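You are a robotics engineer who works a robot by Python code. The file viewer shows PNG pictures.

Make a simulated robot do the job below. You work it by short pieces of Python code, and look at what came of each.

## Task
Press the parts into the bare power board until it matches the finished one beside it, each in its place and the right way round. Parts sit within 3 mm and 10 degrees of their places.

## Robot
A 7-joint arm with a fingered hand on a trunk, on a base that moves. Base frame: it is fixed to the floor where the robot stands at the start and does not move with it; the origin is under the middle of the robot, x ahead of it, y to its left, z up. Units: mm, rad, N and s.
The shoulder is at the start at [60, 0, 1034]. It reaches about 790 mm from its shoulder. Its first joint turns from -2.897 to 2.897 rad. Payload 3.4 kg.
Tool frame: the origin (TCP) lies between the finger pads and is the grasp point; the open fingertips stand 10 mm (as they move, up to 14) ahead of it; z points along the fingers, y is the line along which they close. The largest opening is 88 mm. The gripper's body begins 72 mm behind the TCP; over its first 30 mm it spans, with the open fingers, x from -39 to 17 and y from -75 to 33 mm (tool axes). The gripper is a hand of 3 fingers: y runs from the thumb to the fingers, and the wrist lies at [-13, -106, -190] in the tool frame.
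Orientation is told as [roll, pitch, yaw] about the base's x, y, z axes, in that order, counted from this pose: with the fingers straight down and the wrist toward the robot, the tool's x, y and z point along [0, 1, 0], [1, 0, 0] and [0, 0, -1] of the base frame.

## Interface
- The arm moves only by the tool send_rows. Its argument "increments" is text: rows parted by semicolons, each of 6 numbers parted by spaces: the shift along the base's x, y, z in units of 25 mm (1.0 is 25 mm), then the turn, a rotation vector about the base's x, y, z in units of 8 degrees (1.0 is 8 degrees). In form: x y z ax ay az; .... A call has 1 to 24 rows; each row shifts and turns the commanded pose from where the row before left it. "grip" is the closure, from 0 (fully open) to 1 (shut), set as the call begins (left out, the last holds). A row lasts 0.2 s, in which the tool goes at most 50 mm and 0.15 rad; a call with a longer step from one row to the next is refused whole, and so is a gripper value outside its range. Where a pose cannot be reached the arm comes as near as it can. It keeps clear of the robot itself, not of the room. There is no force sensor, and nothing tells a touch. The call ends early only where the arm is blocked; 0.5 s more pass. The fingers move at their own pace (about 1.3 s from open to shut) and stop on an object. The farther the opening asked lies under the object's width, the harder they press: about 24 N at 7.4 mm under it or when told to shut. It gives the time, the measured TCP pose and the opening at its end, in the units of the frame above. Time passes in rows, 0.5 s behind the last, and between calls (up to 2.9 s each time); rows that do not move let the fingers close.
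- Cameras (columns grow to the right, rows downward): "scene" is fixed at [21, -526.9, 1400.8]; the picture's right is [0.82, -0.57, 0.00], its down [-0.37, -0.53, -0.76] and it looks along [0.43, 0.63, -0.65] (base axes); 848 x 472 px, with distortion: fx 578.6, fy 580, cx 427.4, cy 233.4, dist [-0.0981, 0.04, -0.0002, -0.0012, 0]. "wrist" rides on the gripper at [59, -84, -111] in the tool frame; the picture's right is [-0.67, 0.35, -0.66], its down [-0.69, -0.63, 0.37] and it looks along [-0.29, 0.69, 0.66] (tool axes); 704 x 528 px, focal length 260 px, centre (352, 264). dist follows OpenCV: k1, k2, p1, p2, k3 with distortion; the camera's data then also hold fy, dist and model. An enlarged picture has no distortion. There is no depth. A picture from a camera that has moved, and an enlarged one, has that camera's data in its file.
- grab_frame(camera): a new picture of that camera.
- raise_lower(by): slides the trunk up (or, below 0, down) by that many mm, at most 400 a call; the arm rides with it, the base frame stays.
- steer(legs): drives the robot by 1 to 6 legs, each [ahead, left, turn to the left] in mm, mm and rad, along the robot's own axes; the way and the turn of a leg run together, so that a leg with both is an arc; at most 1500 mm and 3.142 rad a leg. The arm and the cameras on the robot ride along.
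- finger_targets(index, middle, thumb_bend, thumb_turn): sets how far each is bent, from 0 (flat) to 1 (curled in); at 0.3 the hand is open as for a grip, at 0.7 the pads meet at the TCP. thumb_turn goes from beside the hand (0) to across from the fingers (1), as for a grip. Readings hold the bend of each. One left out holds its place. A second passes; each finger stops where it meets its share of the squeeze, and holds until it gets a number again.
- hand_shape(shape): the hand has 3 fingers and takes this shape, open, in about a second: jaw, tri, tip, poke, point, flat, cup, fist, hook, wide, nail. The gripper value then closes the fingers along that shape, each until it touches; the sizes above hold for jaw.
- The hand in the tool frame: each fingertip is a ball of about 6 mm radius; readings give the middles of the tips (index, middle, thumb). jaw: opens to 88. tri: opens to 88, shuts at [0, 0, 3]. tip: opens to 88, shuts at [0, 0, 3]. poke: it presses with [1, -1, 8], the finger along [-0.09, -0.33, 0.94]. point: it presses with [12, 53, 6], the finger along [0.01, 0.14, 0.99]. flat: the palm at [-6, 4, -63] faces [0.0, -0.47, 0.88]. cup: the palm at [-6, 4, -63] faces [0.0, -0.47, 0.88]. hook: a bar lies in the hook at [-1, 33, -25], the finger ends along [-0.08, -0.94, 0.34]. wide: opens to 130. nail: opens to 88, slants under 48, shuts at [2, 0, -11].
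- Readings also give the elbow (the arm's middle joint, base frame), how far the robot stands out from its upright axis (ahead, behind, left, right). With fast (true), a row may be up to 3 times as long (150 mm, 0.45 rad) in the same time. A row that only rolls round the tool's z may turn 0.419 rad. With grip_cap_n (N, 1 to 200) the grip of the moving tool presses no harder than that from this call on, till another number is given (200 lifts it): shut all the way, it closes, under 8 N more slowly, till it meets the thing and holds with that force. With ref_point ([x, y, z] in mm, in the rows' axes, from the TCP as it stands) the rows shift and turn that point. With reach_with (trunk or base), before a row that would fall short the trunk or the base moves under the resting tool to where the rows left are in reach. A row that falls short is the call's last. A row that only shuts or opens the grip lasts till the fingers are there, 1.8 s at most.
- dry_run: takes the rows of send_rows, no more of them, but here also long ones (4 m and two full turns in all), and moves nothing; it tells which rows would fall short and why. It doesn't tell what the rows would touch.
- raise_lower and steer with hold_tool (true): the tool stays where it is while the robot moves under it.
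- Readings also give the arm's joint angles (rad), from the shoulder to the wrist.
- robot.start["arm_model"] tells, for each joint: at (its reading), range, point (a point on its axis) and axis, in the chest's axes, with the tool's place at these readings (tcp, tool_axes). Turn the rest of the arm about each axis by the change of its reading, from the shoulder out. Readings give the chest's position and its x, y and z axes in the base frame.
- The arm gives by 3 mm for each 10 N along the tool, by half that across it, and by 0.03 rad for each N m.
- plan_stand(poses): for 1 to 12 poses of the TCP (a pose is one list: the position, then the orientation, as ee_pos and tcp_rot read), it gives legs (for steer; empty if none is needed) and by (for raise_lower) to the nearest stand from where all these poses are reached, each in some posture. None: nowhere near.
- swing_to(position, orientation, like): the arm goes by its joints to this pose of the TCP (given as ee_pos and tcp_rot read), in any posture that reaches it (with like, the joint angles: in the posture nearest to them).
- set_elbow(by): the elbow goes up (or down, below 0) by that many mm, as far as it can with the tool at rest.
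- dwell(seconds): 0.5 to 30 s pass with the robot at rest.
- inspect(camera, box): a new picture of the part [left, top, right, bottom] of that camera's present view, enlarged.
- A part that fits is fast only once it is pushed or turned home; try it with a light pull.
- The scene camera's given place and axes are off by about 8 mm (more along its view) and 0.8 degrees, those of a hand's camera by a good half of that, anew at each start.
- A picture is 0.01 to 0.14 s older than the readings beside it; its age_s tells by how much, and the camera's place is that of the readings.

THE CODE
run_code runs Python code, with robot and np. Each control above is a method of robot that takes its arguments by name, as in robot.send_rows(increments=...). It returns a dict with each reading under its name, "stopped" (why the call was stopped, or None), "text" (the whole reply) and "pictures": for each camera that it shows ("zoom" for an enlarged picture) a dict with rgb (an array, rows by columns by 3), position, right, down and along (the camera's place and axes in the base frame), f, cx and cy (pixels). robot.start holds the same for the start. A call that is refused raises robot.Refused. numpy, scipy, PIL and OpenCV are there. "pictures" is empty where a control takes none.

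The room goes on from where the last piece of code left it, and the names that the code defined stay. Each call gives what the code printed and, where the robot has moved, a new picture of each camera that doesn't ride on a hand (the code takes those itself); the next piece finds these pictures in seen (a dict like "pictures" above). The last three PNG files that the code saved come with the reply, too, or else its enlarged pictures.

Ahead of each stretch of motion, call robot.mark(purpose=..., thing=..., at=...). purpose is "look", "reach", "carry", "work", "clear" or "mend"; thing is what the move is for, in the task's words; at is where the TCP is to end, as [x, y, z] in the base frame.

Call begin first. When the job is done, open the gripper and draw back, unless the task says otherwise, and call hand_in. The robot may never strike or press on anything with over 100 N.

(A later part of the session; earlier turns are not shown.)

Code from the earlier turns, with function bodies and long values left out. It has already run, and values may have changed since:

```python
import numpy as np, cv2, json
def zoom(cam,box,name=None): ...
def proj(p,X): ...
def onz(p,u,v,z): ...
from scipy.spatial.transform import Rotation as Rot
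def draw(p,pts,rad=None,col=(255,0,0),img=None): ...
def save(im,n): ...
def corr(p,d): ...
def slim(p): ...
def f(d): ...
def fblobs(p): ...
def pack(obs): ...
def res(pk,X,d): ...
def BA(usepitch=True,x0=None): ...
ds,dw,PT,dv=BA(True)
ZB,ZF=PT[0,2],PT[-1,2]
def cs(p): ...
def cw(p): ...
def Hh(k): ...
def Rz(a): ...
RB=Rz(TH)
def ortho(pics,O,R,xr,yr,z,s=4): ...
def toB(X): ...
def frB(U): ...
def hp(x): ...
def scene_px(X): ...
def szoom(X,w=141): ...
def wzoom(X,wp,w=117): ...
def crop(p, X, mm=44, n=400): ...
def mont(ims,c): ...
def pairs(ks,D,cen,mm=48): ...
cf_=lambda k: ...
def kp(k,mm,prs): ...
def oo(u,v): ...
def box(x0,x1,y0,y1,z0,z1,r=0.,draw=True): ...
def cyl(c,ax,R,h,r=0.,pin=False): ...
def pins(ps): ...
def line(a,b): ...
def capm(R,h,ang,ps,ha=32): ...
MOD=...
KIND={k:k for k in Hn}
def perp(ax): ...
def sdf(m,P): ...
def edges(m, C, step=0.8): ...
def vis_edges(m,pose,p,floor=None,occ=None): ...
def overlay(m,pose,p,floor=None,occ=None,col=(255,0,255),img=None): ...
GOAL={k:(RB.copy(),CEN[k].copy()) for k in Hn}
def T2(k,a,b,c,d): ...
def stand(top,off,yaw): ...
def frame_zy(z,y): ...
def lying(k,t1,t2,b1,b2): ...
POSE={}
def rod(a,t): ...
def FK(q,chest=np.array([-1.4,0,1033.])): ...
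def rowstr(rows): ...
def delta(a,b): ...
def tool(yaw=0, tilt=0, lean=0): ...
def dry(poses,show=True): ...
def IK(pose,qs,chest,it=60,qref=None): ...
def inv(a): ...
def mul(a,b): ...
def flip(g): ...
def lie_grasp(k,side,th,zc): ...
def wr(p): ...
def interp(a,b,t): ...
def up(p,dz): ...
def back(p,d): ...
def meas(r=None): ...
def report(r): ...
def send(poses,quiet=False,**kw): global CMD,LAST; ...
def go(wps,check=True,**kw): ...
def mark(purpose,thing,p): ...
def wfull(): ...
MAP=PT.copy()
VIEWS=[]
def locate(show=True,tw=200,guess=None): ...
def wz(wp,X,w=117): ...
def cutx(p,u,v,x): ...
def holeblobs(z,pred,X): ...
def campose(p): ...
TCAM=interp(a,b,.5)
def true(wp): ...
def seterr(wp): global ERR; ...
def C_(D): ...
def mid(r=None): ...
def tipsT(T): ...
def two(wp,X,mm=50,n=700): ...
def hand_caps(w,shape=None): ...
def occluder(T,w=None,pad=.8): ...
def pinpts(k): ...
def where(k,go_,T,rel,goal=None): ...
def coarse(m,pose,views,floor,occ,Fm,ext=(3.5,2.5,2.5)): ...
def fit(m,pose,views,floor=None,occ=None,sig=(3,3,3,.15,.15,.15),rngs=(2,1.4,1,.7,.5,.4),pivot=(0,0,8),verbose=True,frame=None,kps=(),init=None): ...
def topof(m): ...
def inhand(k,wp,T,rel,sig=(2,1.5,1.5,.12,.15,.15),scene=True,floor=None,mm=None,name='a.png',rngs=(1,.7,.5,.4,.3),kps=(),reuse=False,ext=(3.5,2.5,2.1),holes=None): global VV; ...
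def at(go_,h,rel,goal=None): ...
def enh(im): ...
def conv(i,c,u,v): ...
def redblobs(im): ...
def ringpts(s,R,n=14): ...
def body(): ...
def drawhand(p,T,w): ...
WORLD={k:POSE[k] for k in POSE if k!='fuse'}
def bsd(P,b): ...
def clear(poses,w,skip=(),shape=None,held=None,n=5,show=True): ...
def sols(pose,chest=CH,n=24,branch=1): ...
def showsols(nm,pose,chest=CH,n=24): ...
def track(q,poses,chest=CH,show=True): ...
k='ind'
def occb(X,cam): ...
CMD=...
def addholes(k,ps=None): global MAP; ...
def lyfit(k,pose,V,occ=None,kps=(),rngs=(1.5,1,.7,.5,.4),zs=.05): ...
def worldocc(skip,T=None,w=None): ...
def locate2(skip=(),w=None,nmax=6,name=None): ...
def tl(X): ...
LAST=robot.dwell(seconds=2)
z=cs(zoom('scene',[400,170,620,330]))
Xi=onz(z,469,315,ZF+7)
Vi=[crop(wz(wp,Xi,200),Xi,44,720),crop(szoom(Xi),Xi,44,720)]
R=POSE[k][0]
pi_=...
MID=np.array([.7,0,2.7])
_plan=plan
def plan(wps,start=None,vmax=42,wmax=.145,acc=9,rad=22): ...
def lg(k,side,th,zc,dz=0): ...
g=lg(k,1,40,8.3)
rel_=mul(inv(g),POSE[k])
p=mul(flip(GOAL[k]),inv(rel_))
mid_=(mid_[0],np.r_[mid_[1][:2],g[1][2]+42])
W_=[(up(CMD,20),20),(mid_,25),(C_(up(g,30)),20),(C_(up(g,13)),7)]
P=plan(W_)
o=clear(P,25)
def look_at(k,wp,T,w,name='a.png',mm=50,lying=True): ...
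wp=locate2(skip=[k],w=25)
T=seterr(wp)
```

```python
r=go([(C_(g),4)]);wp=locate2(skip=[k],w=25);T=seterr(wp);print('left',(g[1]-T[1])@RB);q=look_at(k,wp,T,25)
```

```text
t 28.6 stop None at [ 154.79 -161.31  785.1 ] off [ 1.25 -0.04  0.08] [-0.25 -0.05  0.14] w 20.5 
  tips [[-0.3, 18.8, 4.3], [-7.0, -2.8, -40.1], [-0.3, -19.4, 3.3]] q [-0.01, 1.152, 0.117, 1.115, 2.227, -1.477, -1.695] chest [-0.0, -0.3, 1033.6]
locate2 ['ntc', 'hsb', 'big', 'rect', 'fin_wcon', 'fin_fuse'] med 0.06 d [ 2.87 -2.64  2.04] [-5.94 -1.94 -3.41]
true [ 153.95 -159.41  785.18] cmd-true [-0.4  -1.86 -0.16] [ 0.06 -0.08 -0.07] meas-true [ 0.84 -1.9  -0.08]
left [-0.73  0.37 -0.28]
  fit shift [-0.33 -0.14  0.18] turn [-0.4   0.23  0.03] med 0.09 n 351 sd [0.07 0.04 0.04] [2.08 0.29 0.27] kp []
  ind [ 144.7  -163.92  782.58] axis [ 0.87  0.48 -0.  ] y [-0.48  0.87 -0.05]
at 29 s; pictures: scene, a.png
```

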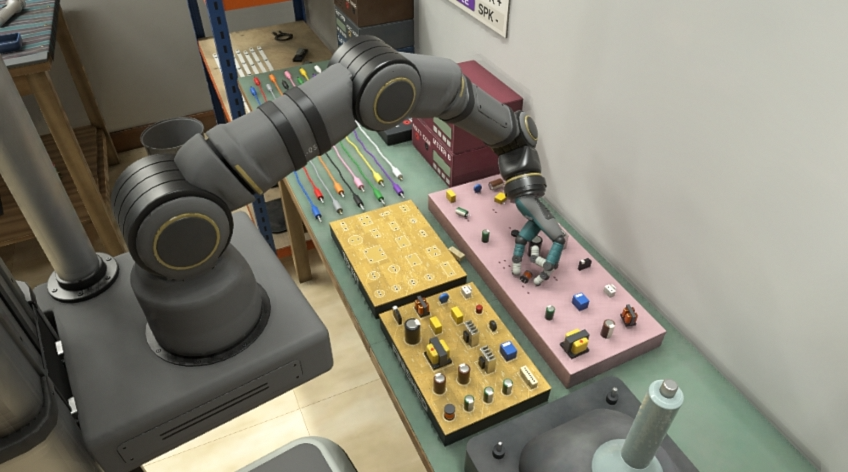

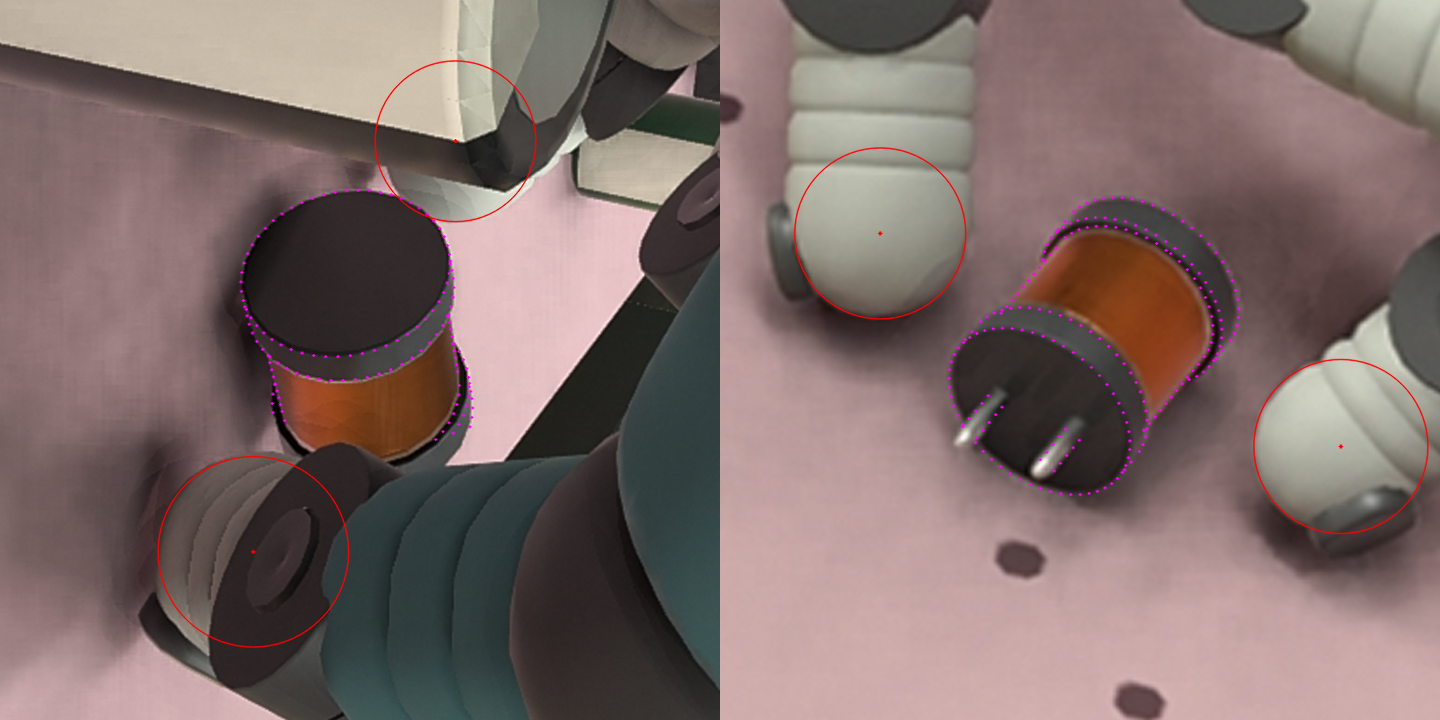

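```python
def chest(): return np.array(LAST['chest position'],float)
def qnow(): return np.array(LAST['joint angles'],float)
def jpath(A,qa,B,qb,n=10,arc=0):
    # orientation as the joints would turn it, position on a straight line (with an arc)
    out=[]
    for t in np.linspace(0,1,n+1)[1:]:
        R=FK(qa+(qb-qa)*t,chest())[0];Ra,Rb=FK(qa,chest())[0],FK(qb,chest())[0]
        out.append((R if t<1 else B[0],A[1]+(B[1]-A[1])*t+[0,0,arc*np.sin(np.pi*t)]))
    return out
A=up(CMD,45);qa,_=IK(A,qnow(),chest());B=up(p,45);qb,e=IK(B,np.array([0.44,1.1,0.09,1.43,0.62,1.47,-1.54]),chest());print(qa,qb,e)
J=jpath(A,qa,B,qb,10,10)
W_=[(up(CMD,10),6),(A,16)]+[(j,42) for j in J]+[(up(p,14),10)];P=plan(W_);print(len(P));clear(P[3:],14,skip=[k],held=(k,rel_))
Q=track(qnow(),P,chest());print(Q[::2]);print(dry(P[:24],False)['text']);print(dry(P[1::2]+[P[-1]],False)['text'])
L=[FK(qa+(qb-qa)*t,chest())[:2] for t in np.linspace(0,1,11)];print(np.array([toB(l[1]) for l in L]).round().tolist());clear(L,14,skip=[k],held=(k,rel_))
```

```text
[ 0.02  1.03  0.16  1.18  2.22 -1.53 -1.73] [ 0.38  0.82  0.11  1.8   0.45  1.46 -1.69] 8.199651545872646e-06
30
  clear [('board', (7.4, 'p', 26)), ('fin_choke', (23.4, 'f', 26)), ('fin_rect', (24.1, 'f', 26)), ('fin', (27.9, 'f', 26)), ('fin_wcon', (36.2, 'b', 26))]
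   end [-0.1   0.98 -0.45  1.75 -2.34 -1.61  1.15] margins [2.01 0.93 2.09 0.   0.47 0.39 1.29] err 0.086 maxstep 0.58
[[ 0.01  1.13  0.14  1.13  2.21 -1.49 -1.69]
 [ 0.03  1.06  0.18  1.17  2.19 -1.53 -1.71]
 [ 0.05  0.87  0.22  1.48  2.1  -1.36 -1.6 ]
 [ 0.04  0.64  0.22  1.86  1.91 -1.08 -1.44]
 [ 0.03  0.45  0.19  2.18  1.63 -0.83 -1.26]
 [ 0.07  0.29  0.16  2.41  1.21 -0.61 -1.04]
 [ 0.22  0.18  0.18  2.56  0.57 -0.42 -0.7 ]
 [ 0.57  0.13  0.34  2.57 -0.43 -0.31 -0.03]
 [ 0.84  0.16  0.47  2.53 -1.48 -0.39  0.72]
 [ 0.83  0.25  0.41  2.41 -2.07 -0.59  1.1 ]
 [ 0.68  0.37  0.25  2.25 -2.35 -0.83  1.26]
 [ 0.24  0.52 -0.17  2.08 -2.37 -1.15  1.24]
 [-0.01  0.72 -0.4   1.92 -2.36 -1.45  1.2 ]
 [-0.07  0.86 -0.43  1.81 -2.39 -1.6   1.2 ]
 [-0.09  0.95 -0.44  1.76 -2.35 -1.61  1.17]]
would fall short: row 14, 15 (row 14: joint 4 at its end (1 is at the shoulder); short by 8.0 mm and 0.087 rad; another posture of the arm reaches the last pose; with reach_with the robot looks for a place from which the rows are in reach)
fingertips at the last pose, as now bent (base frame): [[328.0, 15.0, 825.0], [350.0, -13.0, 858.0], [316.0, -20.0, 827.0]]
would fall short: row 7, 8 (row 7: joint 4 at its end (1 is at the shoulder); short by 8.0 mm and 0.087 rad; another posture of the arm reaches the last pose; with reach_with the robot looks for a place from which the rows are in reach)
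fingertips at the last pose, as now bent (base frame): [[303.0, 27.0, 791.0], [339.0, 2.0, 814.0], [300.0, -10.0, 792.0]]
[[154.0, -161.0, 830.0], [210.0, -178.0, 816.0], [259.0, -176.0, 807.0], [292.0, -157.0, 799.0], [302.0, -126.0, 789.0], [285.0, -90.0, 777.0], [243.0, -59.0, 765.0], [179.0, -40.0, 759.0], [100.0, -37.0, 764.0], [17.0, -53.0, 786.0], [-58.0, -85.0, 825.0]]
  clear [('foam', (-23.2, 'f', 7)), ('wall', (-11.6, 'f', 4)), ('board', (-11.3, 'p', 8)), ('hsa', (-9.5, 'f', 6)), ('ga', (-9.2, 'f', 7))]
at 29 s; pictures: scene
```

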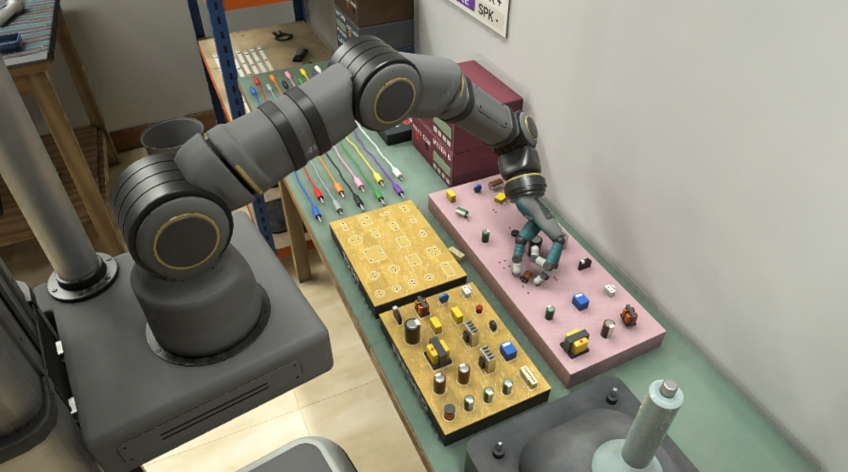

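```python
def jpath(A,qa,B,qb,n=10,arc=0,pw=1,bulge=0):
    out=[]
    for t in np.linspace(0,1,n+1)[1:]:
        R=FK(qa+(qb-qa)*t,chest())[0]
        out.append((R if t<1 else B[0],A[1]+(B[1]-A[1])*t**pw+np.array([bulge,0,arc])*np.sin(np.pi*t)))
    return out
A=up(CMD,32);B=up(p,36)
J=jpath(A,qa,B,qb,10,18,2.0)
W_=[(up(CMD,10),6),(A,16)]+[(j,42) for j in J]+[(up(p,14),10)];P=plan(W_);print(len(P));clear(P[3:],14,skip=[k],held=(k,rel_))
Q=track(qnow(),P,chest());print(dry(P[:24],False)['text']);print(dry(P[1::2]+[P[-1]],False)['text'])
```

```text
29
  clear [('board', (7.4, 'p', 25)), ('fin_choke', (23.4, 'f', 25)), ('fin_rect', (24.1, 'f', 25)), ('fin', (27.9, 'f', 25)), ('fin_bdisc', (32.9, 'p', 17))]
   end [ 1.17  1.45  1.1   1.75 -0.5   1.43 -0.95] margins [1.25 0.61 1.21 0.18 0.65 0.5  1.31] err 0.0 maxstep 0.42
every row is in reach
fingertips at the last pose, as now bent (base frame): [[338.0, 10.0, 817.0], [363.0, -18.0, 849.0], [328.0, -26.0, 819.0]]
every row is in reach
fingertips at the last pose, as now bent (base frame): [[303.0, 27.0, 792.0], [339.0, 2.0, 815.0], [300.0, -10.0, 792.0]]
at 29 s; pictures: scene
```

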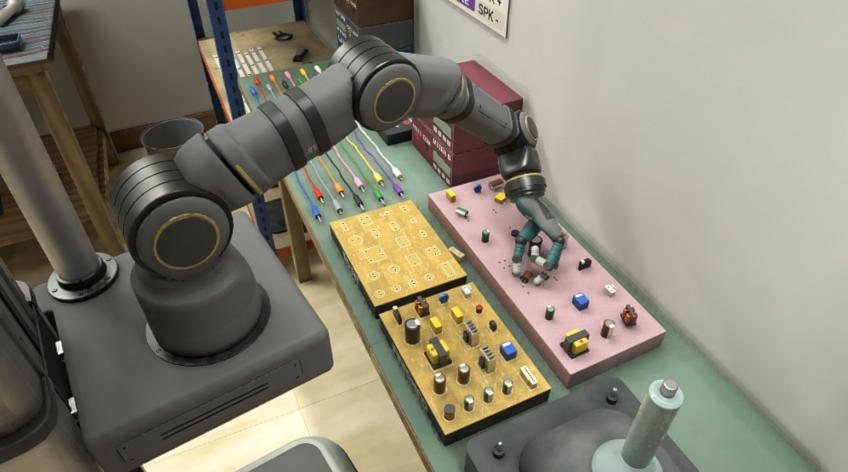

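```python
r=send([CMD],grip=1.0,grip_cap_n=6)
wp=locate2(skip=[k],w=11);T=true(wp);rel0=mul(inv(T),q)
_occ=occluder
def occluder(T,w=None,pad=.8): return _occ(T,WH if w is None else w,pad)
WH=11
rel=inhand(k,wp,T,rel0,name='b.png',ext=(2.1,2.1,2.1));print(rel[1],rel0[1])
mark('carry','orange inductor',p)
r=go([(up(CMD,8),5),(A,14)])
del WORLD[k]
wp=locate2(w=11);T=seterr(wp);rel=inhand(k,wp,T,rel,name='a.png',ext=(2.1,2.1,2.1));print(rel[1])
def grip_pt(rel): print('  pinch point in the part',inv(rel)[0]@MID+inv(rel)[1])
grip_pt(rel)
```

```text
t 29.6 stop None at [ 154.75 -161.02  785.  ] off [ 1.2   0.26 -0.02] [-0.33 -0.03  0.02] w 3.9 
  tips [[-0.5, 10.2, 3.5], [-7.1, -3.0, -41.0], [-0.1, -10.7, 2.9]] q [-0.01, 1.155, 0.117, 1.108, 2.225, -1.478, -1.696] chest [-0.2, -0.4, 1033.6]
locate2 ['ntc', 'hsb', 'big', 'rect', 'fin_wcon', 'fin_fuse'] med 0.07 d [ 0.84 -3.55  2.26] [-4.61 -1.95 -2.23]
  coarse [0.35 1.4  0.  ] score 0.69
  fit shift [ 0.24  1.54 -0.11] turn [ 0.45 -0.68  0.65] med 0.06 n 251 sd [0.11 0.06 0.08] [2.76 0.45 2.36] kp []
[-6.13 -0.02  8.46] [-6.32 -1.44  8.65]
t 30.8 stop None at [ 153.74 -160.36  817.2 ] off [0.19 0.91 0.18] [-0.22 -0.23  0.08] w 4.5 
  tips [[0.1, 8.8, 4.4], [-7.4, -3.1, -45.5], [-0.1, -10.7, 2.9]] q [-0.003, 1.066, 0.129, 1.162, 2.229, -1.508, -1.719] chest [-0.0, -0.3, 1033.5]
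locate2 ['ntc', 'hsb', 'big', 'rect', 'fin_wcon', 'fin_bdisc'] med 0.05 d [ 1.85 -2.86  2.22] [-5.45 -1.52 -0.19]
true [ 152.73 -158.8   816.11] cmd-true [ 0.82 -2.47  0.9 ] [ 0.02  0.03 -0.11] meas-true [ 1.01 -1.57  1.09]
  coarse [ 0.35 -0.7  -0.7 ] score 0.7
  fit shift [ 0.31 -0.52 -0.69] turn [ 2.4   0.48 -1.51] med 0.06 n 258 sd [0.09 0.06 0.05] [1.99 0.46 1.81] kp []
[-5.77 -0.6   7.81]
  pinch point in the part [ 0.2  -0.44  8.26]
at 31 s; pictures: scene, b.png, a.png
```

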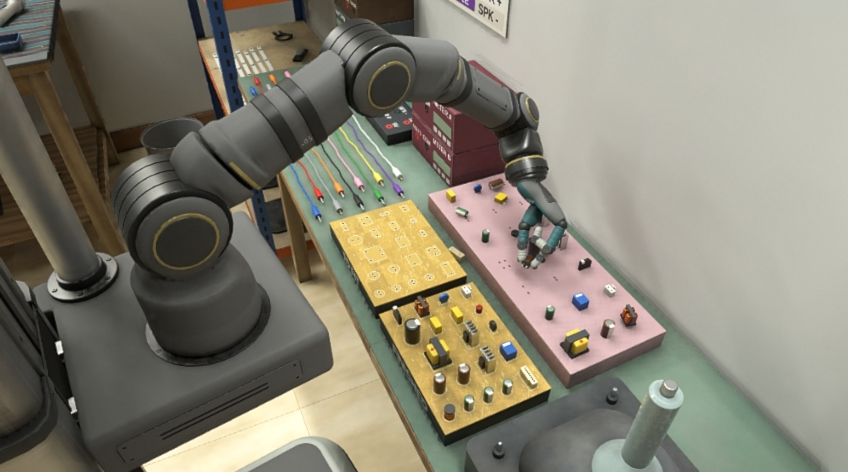

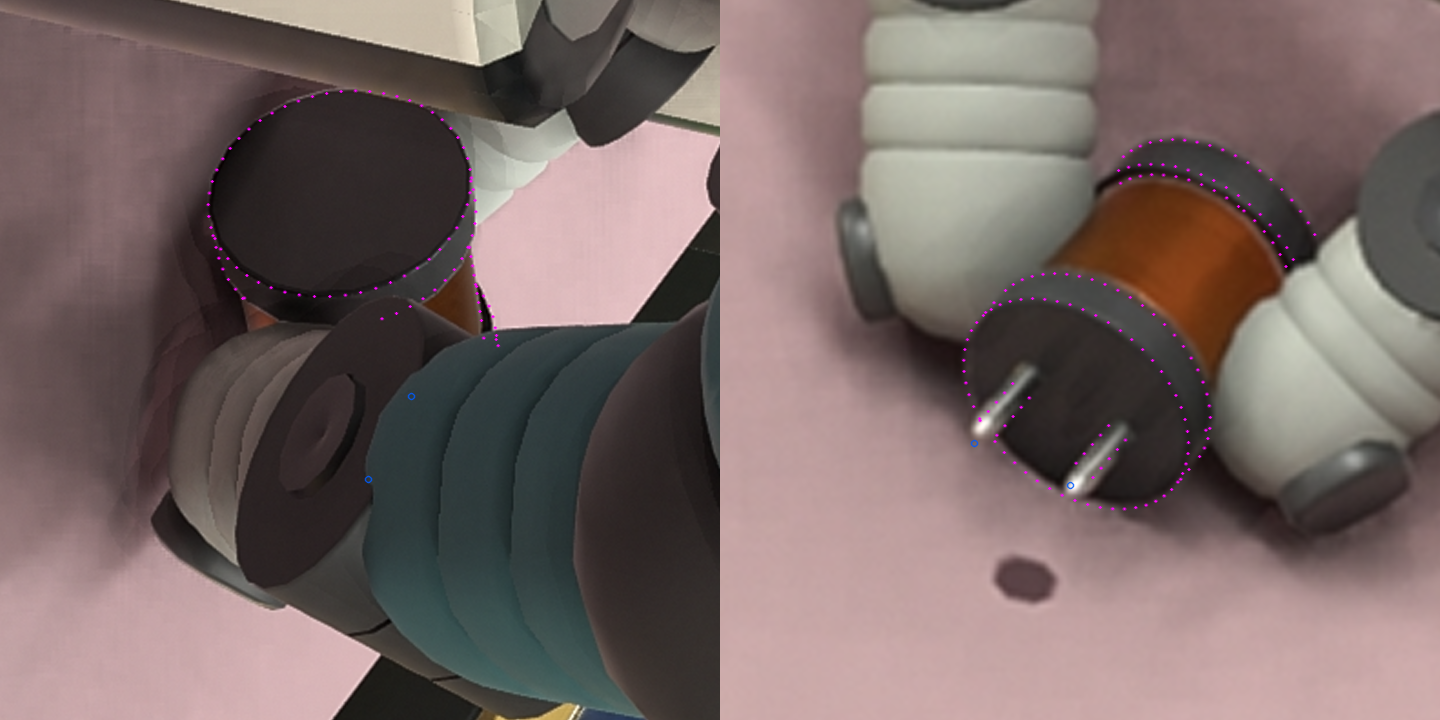

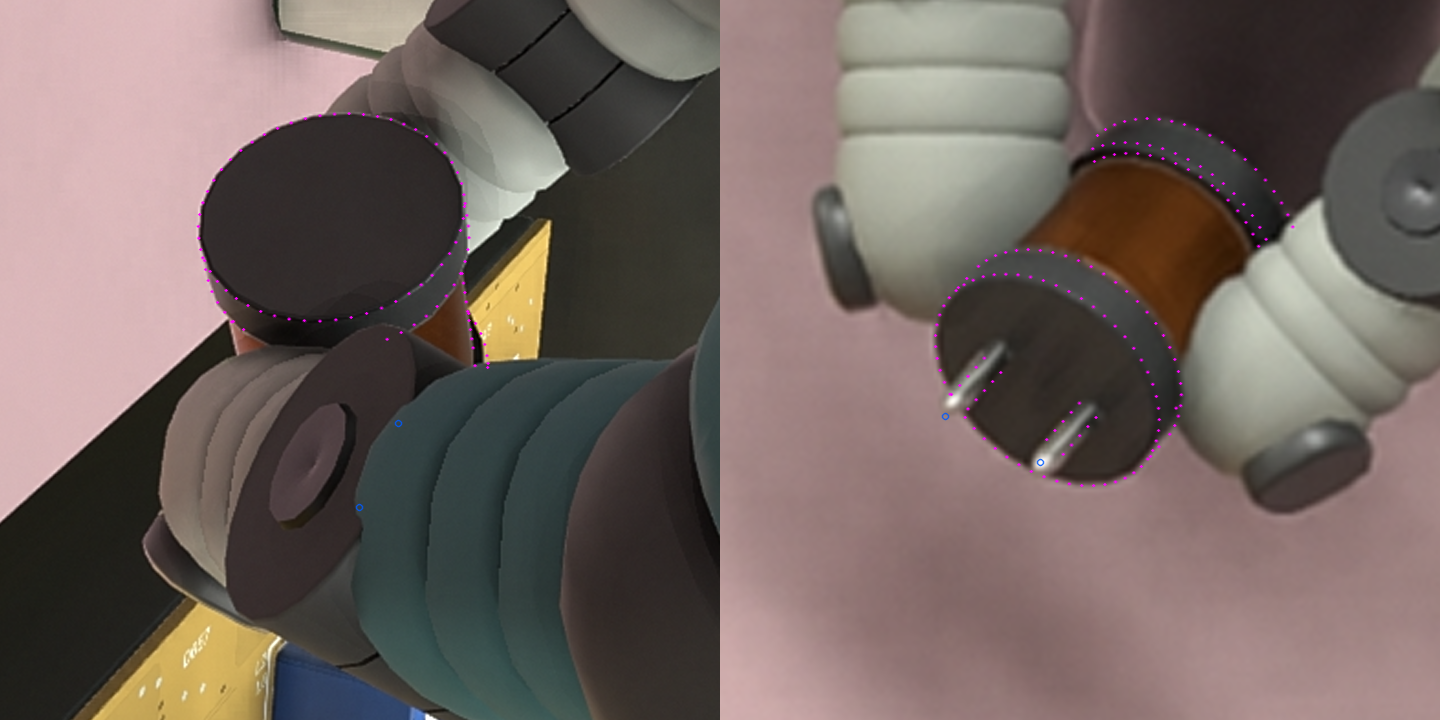

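```python
rel=inhand(k,wp,T,rel,reuse=True,name='b.png',kps=[(1,(0,3,-6),226,411),(1,(0,-3,-6),316,471),(1,(0,3,0),281,346),(1,(0,-3,0),371,408)]);grip_pt(rel)
GL=flip(GOAL[k]);p=mul(GL,inv(rel));ERR=(np.eye(3),np.zeros(3))
J=jpath(CMD,qa,up(p,36),qb,10,18,2.0);W_=[(j,42) for j in J]+[(up(p,14),10)];P=plan(W_);print(len(P));clear(P,14,held=(k,rel))
r=go(W_)
wp=locate();T=seterr(wp);rel=inhand(k,wp,T,rel,sig=(1.5,1.5,1.5,.08,.1,.08));grip_pt(rel);where(k,k,T,rel,GL)
```

```text
fit shift [ 0.1  -0.06  0.05] turn [ 9.13  0.58 -7.36] med 0.08 n 261 sd [0.09 0.06 0.05] [1.33 0.42 1.18] kp [ 0.02 -0.11  0.05 -0.08 -0.04  0.18 -0.02  0.08]
  pinch point in the part [ 0.09 -0.52  8.21]
27
  clear [('board', (7.4, 'p', 26)), ('fin_rect', (20.0, 'f', 26)), ('fin_choke', (21.9, 'f', 26)), ('fin', (27.1, 'f', 26)), ('fin_bdisc', (30.6, 'b', 26))]
t 37.4 stop None at [-58.54 -85.35 792.8 ] off [-0.18  0.2  -1.13] [ 0.2  -0.09 -0.28] w 5.0 
  tips [[1.2, 9.0, 3.4], [-6.9, -3.1, -45.2], [-0.1, -10.7, 2.9]] q [1.346, 1.484, 1.114, 1.848, -0.49, 1.286, -0.869] chest [-0.5, -0.9, 1033.6]
locate: holes 14 rms px 0.07 d [ 1.97 -4.4   4.69] [-3.51  1.8   0.2 ] sd at tcp 0.44
true [-58.38 -82.63 791.66] cmd-true [ 0.02 -2.92  2.27] [-0.2   0.2   0.16] meas-true [-0.16 -2.72  1.14]
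  coarse [1.05 0.3  0.  ] score 0.38
  fit shift [0.64 0.48 0.43] turn [ 1.19 -0.33  1.5 ] med 0.05 n 102 sd [0.34 0.58 0.72] [3.57 0.75 3.01] kp []
  pinch point in the part [-0.53  0.11  7.97]
  part from goal: shift [ 0.62 -3.33 11.96] turn [ 1.74  0.12 -0.22] pin tips off [[0.62, -3.15, 12.06], [0.6, -3.14, 11.87]]
at 37 s; pictures: scene, b.png, a.png
```

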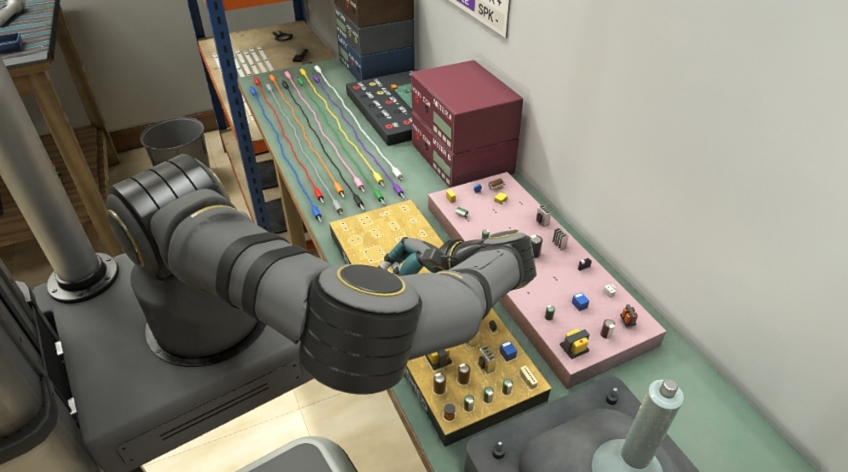

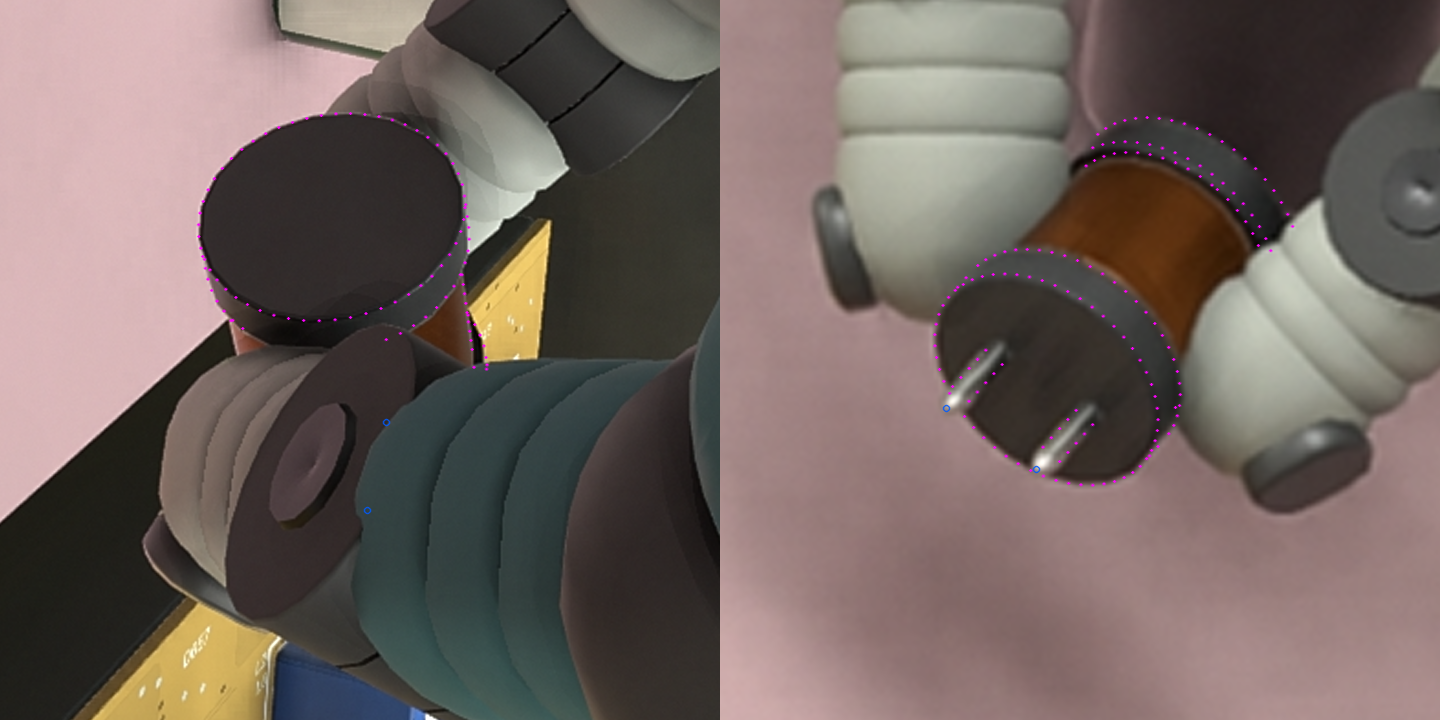

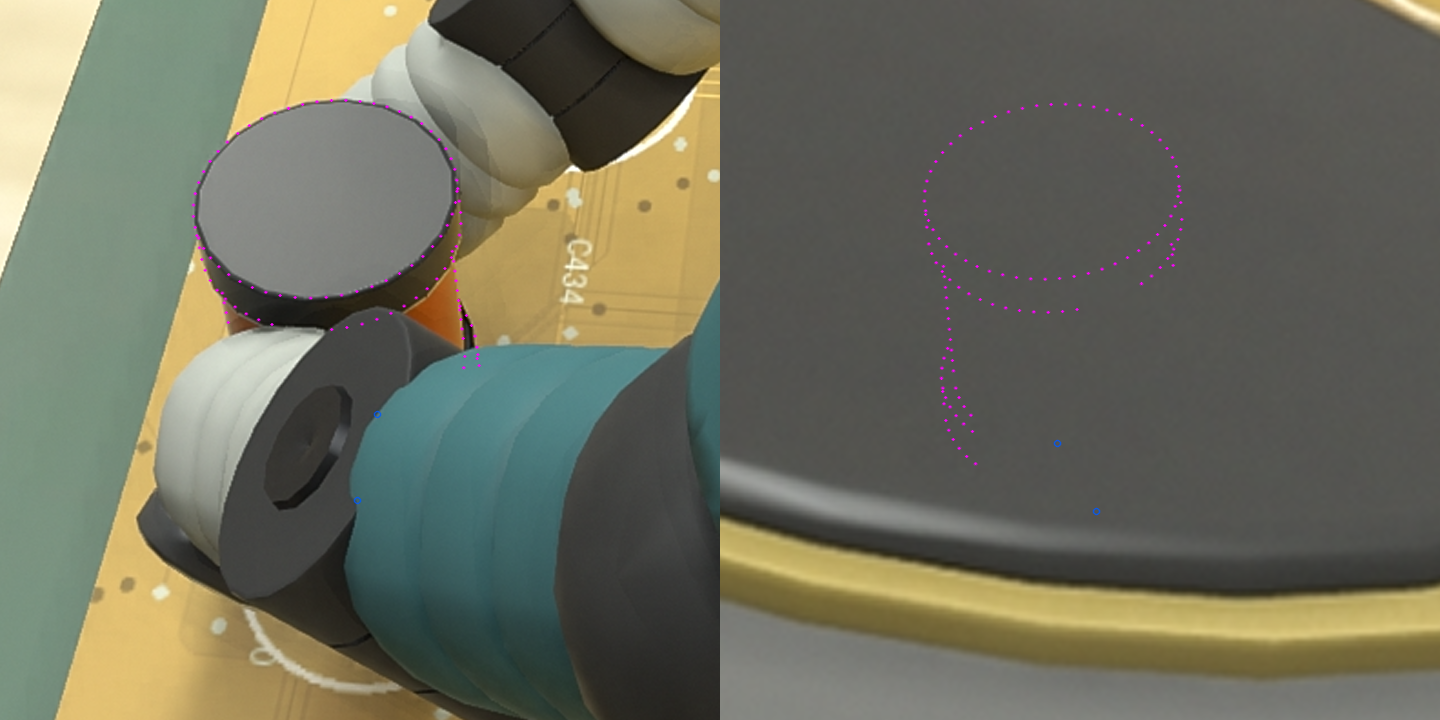

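```python
print(LAST['elbow']);mark('look','orange inductor',CMD)
LAST=robot.set_elbow(by=130);report(LAST);print(LAST['elbow'])
wp=locate();T=seterr(wp);rel=inhand(k,wp,T,rel,sig=(1.5,1.5,1.5,.08,.1,.08));grip_pt(rel);where(k,k,T,rel,GL);save(wp['rgb'],'b.png')
```

```text
[147.2, -247.5, 1042.1]
t 38.9 stop None at [-56.76 -84.37 792.6 ] off [ 1.59  1.18 -1.33] [-0.19 -0.   -0.17] w 4.0 
  tips [[1.2, 9.0, 3.4], [-6.9, -3.1, -45.2], [-0.1, -10.7, 2.9]] q [0.688, 0.915, 0.326, 1.848, 0.421, 1.265, -1.592] chest [-0.2, -0.3, 1032.7]
[244.0, -135.7, 1165.7]
locate: holes 14 rms px 0.07 d [ 0.95 -3.91  6.67] [-4.47  2.63 -1.87] sd at tcp 0.44
true [-57.63 -82.34 791.99] cmd-true [-0.73 -3.21  1.94] [0.12 0.   0.17] meas-true [ 0.87 -2.03  0.61]
  coarse [-0.35 -0.05  0.7 ] score 0.77
  fit shift [ 0.05 -0.29  0.31] turn [-2.83  0.05 -1.06] med 0.04 n 204 sd [0.1  0.13 0.1 ] [2.79 0.4  1.93] kp []
  pinch point in the part [-0.85 -0.15  8.13]
  part from goal: shift [ 0.16 -3.69 12.13] turn [-0.54  0.36 -1.72] pin tips off [[0.21, -3.75, 12.1], [0.03, -3.74, 12.16]]
at 39 s; pictures: scene, a.png, b.png
```

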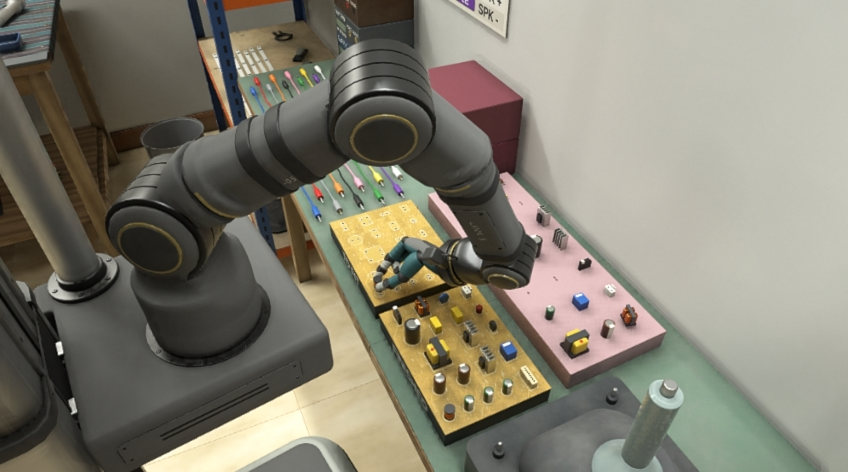

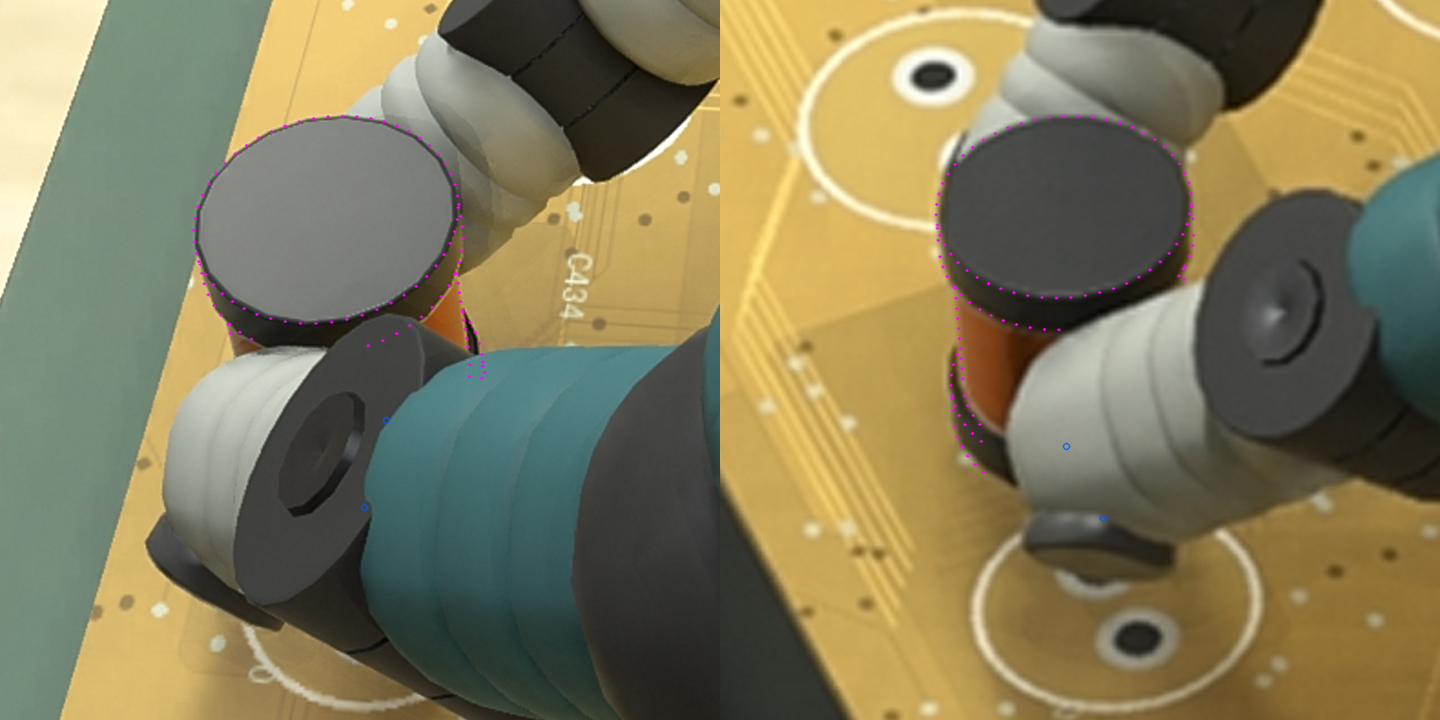

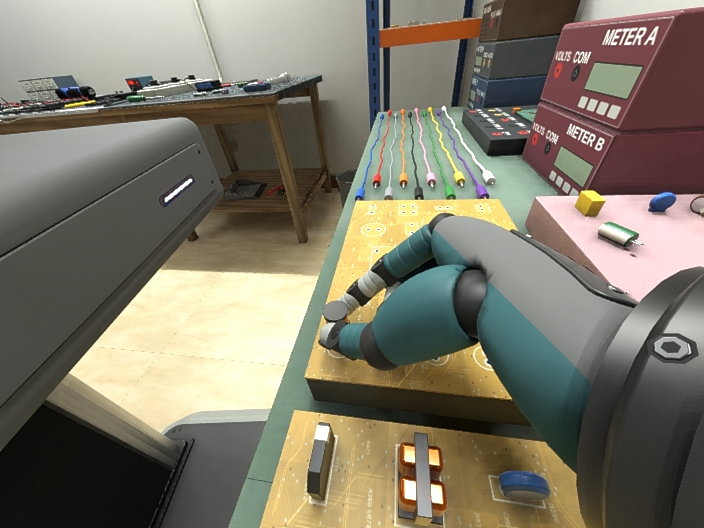

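```python
import inspect as _i
def locate3(skip=(),w=None,nmax=4,name=None):
    # holes first, then edges of resting parts on top of them
    n0=len(VIEWS);w0_=locate(show=False);ob=VIEWS[-1]['ob'] if w0_ is not None else []
    wf=robot.grab_frame(camera='wrist')['pictures']['wrist'];nom=campose(wf);e=mul(inv(nom),mul(meas(),TCAM))
    d0_=.5*(dw+np.r_[e[1],Rot.from_matrix(e[0]).as_rotvec()]);d=w0_['d'].copy() if w0_ is not None else d0_.copy()
    if len(ob)<6: ob=[];d=d0_.copy()
    wp=corr(wf,d);wp['d']=d;T=true(wp);c=[]
    if ob: pk=pack(ob);XH=MAP[[o[1] for o in ob]]
    for kk,(R,t) in WORLD.items():
        X=t+R[:,2]*8;dep=(X-wp['position'])@wp['along'];u,v=proj(wp,X)[0]
        if kk in skip or dep<45 or dep>330 or not(25<u<680 and 25<v<505): continue
        c.append((dep,kk,X))
    c.sort(key=lambda a:a[0]);items=[]
    for dep,kk,X in c:
        R,t=WORLD[kk];P,Tn,Wt=vis_edges(MOD[KIND[kk]],(R,t),wp,t[2] if R[2,2]>.9 else None,worldocc([kk],T,w))
        if len(P)<40: continue
        z=wz(wp,X,int(np.clip(260/dep*62*1.5,117,400)));items.append((kk,z,cv2.GaussianBlur(np.sqrt(z['rgb'].astype(np.float32))*16,(0,0),1.2)))
        if len(items)>=(nmax if ob else 6): break
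    def camz(z,d):
        q=dict(z);cc=corr(wf,d);q.update({a:cc[a] for a in('position','right','down','along')});return q
    for rg in((1.1,.7,.5,.4) if ob else (3.5,2.5,1.7,1.1,.7,.5,.4)):
        M=[]
        for kk,z,g in items:
            p=camz(z,d);R,t=WORLD[kk];P,Tn,Wt=vis_edges(MOD[KIND[kk]],(R,t),p,t[2] if R[2,2]>.9 else None,worldocc([kk],true(p),w))
            if len(P)<5: continue
            X=P@R.T+t;uv=proj(p,X);dd=proj(p,X+.1*Tn@R.T)-uv;ln=np.linalg.norm(dd,axis=1);n=np.c_[-dd[:,1],dd[:,0]]/ln[:,None];sc=p['f']/((X-p['position'])@p['along']).mean()
            s=np.linspace(-rg-.15,rg+.15,81)*sc;Q=(uv[:,None]+n[:,None]*s[None,:,None]).astype(np.float32);I=cv2.remap(g,Q[...,0],Q[...,1],cv2.INTER_LINEAR,borderMode=cv2.BORDER_REPLICATE)
            gr=np.linalg.norm(np.gradient(I,axis=1),axis=2)/(s[1]-s[0]);lm=np.zeros_like(gr,bool);lm[:,1:-1]=(gr[:,1:-1]>=gr[:,2:])&(gr[:,1:-1]>=gr[:,:-2])
            scr=np.sqrt(gr)*lm*np.exp(-.5*(s/(rg*sc))**2);j=scr.argmax(1);gm=gr[np.arange(len(j)),j]
            ok=(scr.max(1)>0)&(gm>2)&(ln>.02*sc)&(uv[:,0]>3)&(uv[:,0]<700)&(uv[:,1]>3)&(uv[:,1]<524)
            M.append((z,X[ok],n[ok],(uv+n*s[j][:,None])[ok],(Wt*np.clip(gm/12,0,1))[ok]*min(1,100/max(ok.sum(),1)),sc))
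        F=lambda x:np.concatenate([((proj(camz(z,x),X)-q)*n).sum(1)/sc for z,X,n,q,w_,sc in M]+[res(pk,XH,x).ravel() if ob else np.zeros(0)])
        w0=np.concatenate([m[4] for m in M]+[np.zeros(0)]);ne=len(w0);sg=np.array([2,2,2,.004,.004,.004])
        for it in range(4):
            e=F(d);J=np.stack([(F(d+h)-e)/h.sum() for h in np.diag([.01]*3+[.0001]*3)],1);ww=np.r_[w0/(1+(e[:ne]/(rg*.35))**2)/.25**2/12,1/.3**2/(1+e[ne:]**2)]
            A=J.T@(J*ww[:,None])+np.diag(1/sg**2);d=d-np.linalg.solve(A,J.T@(ww*e)+(d-d0_)/sg**2)
    e=F(d);Jt=np.c_[np.eye(3),np.cross(np.eye(3),[0,20,150.]).T]
    print('locate: holes',len(ob),[i[0] for i in items],'med',np.median(np.abs(e[:ne])).round(2) if ne else None,'px',e[ne:].std().round(2) if ob else None,'sd',np.sqrt(np.trace(Jt@np.linalg.inv(A)@Jt.T)).round(2));wp=corr(wf,d);wp['d']=d
    return wp
wp=locate3(w=11);T=seterr(wp);rel=inhand(k,wp,T,rel,sig=(1,1,1,.02,.1,.02),ext=None);grip_pt(rel);where(k,k,T,rel,GL)
mark('work','orange inductor',at(k,0,rel,GL))
r=go([(at(k,8,rel,GL),3)])
wp=locate3(w=11);T=seterr(wp);rel=inhand(k,wp,T,rel,sig=(1,1,1,.02,.1,.02),ext=(1.4,1.4,1.4));grip_pt(rel);where(k,k,T,rel,GL)
```

```text
locate: holes 14 ['fin_choke', 'fin_rect', 'bdisc', 'ya'] med 0.08 px 0.07 sd 0.2
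true [-57.62 -82.38 792.04] cmd-true [-0.74 -3.17  1.88] [ 0.13 -0.    0.16] meas-true [ 0.85 -1.99  0.56]
  fit shift [-0.03  0.    0.03] turn [ 0.15 -0.15  0.18] med 0.05 n 205 sd [0.1  0.13 0.1 ] [0.94 0.4  0.83] kp []
  pinch point in the part [-0.86 -0.15  8.17]
  part from goal: shift [ 0.14 -3.61 12.14] turn [-0.27  0.46 -1.72] pin tips off [[0.18, -3.64, 12.13], [0.0, -3.64, 12.16]]
t 40.0 stop None at [-57.39 -86.89 788.5 ] off [ 0.74  2.13 -1.26] [-0.19  0.29  0.19] w 4.0 
  tips [[1.2, 9.0, 3.4], [-6.9, -3.1, -45.2], [-0.1, -10.7, 2.9]] q [0.674, 0.941, 0.319, 1.813, 0.389, 1.29, -1.587] chest [-0.1, -0.3, 1032.8]
locate: holes 17 ['fin_choke', 'fin_rect', 'bdisc', 'ya'] med 0.07 px 0.07 sd 0.18
true [-57.86 -86.99 788.22] cmd-true [-0.27 -2.03  1.54] [ 0.06 -0.13 -0.12] meas-true [0.47 0.1  0.28]
  coarse [0. 0. 0.] score 0.77
  fit shift [-0.05  0.01  0.04] turn [ 0.04 -0.17  0.05] med 0.06 n 208 sd [0.1  0.12 0.1 ] [0.94 0.4  0.83] kp []
  pinch point in the part [-0.85 -0.14  8.23]
  part from goal: shift [0.47 1.15 8.29] turn [0.03 0.02 0.28] pin tips off [[0.46, 1.16, 8.29], [0.48, 1.16, 8.29]]
at 40 s; pictures: scene, a.png
```

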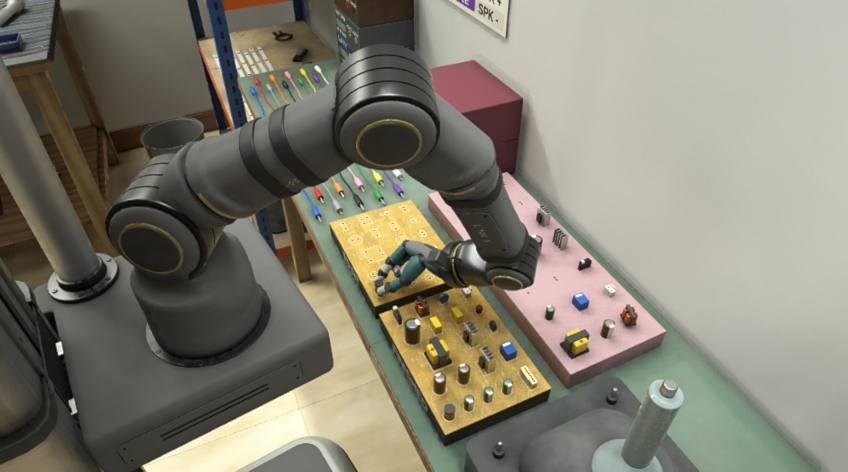

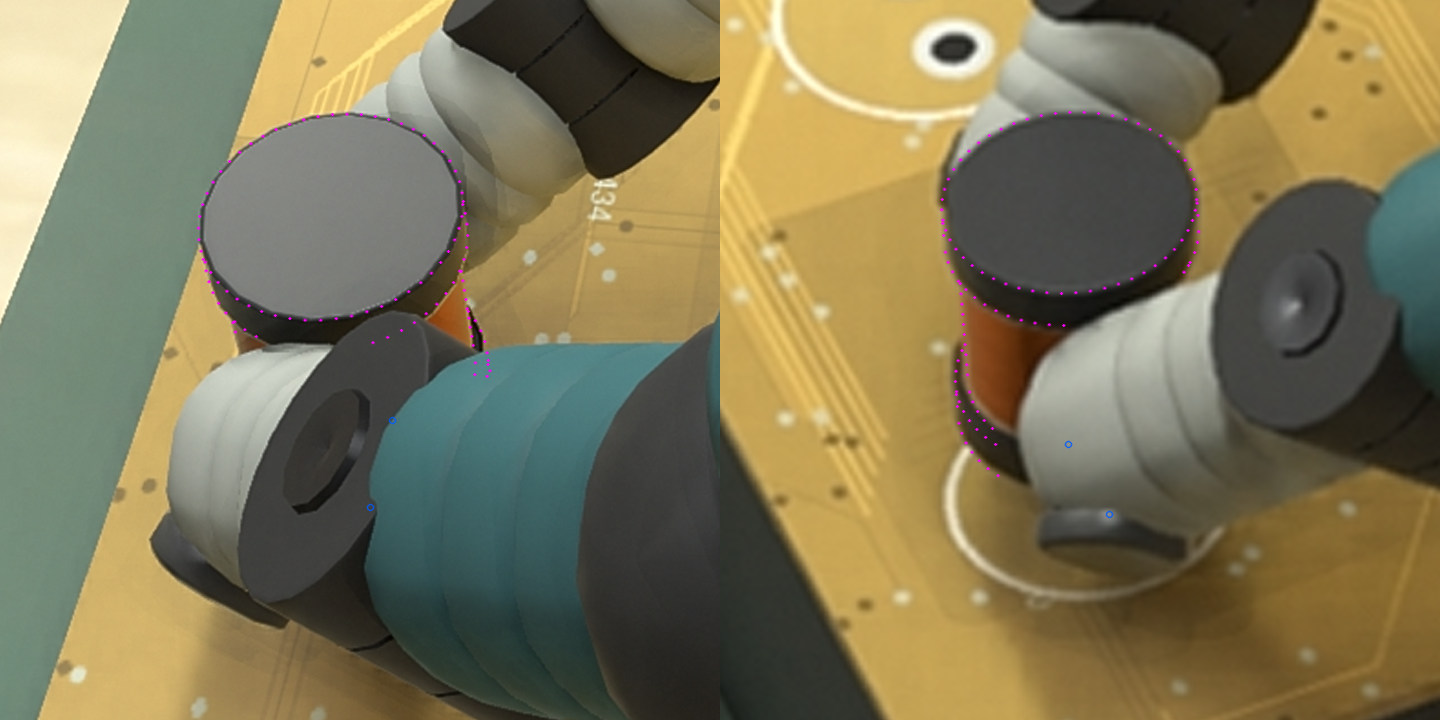

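```python
def check(sig=(1,1,1,.02,.1,.02),ext=(1.4,1.4,1.4),set_=True,**kw):
    global wp,T,rel
    wp=locate3(w=WH)
    if set_: T=seterr(wp)
    else: T=true(wp);print('true',toB(T[1]),'cmd-true',(CMD[1]-T[1])@RB)
    rel=inhand(k,wp,T,rel,sig=sig,ext=ext,floor=ZB,**kw);grip_pt(rel);return where(k,None,T,rel,GL)
r=send([at(k,7,rel,GL)]);d=check()
```

```text
t 40.6 stop None at [-56.88 -88.23 787.9 ] off [ 0.78 -0.34 -0.57] [-0.17  0.2   0.12] w 4.0 
  tips [[1.2, 9.0, 3.4], [-6.9, -3.1, -45.2], [-0.1, -10.7, 2.9]] q [0.675, 0.942, 0.319, 1.812, 0.394, 1.285, -1.583] chest [-0.2, -0.3, 1032.8]
locate: holes 17 ['fin_choke', 'fin_rect', 'bdisc', 'ya'] med 0.06 px 0.05 sd 0.18
true [-56.49 -86.49 787.65] cmd-true [-1.17 -1.39  0.82] [ 0.14 -0.2  -0.04] meas-true [-0.39 -1.74  0.25]
  coarse [0.   0.35 0.35] score 0.8
  fit shift [-0.03  0.12  0.13] turn [-0.01  0.07 -0.  ] med 0.06 n 205 sd [0.1  0.12 0.1 ] [0.94 0.4  0.83] kp []
  pinch point in the part [-0.91 -0.    8.33]
  part from goal: shift [-0.82  0.5   7.63] turn [ 0.05 -0.14 -0.08] pin tips off [[-0.8, 0.51, 7.63], [-0.81, 0.51, 7.62]]
at 41 s; pictures: scene, a.png
```

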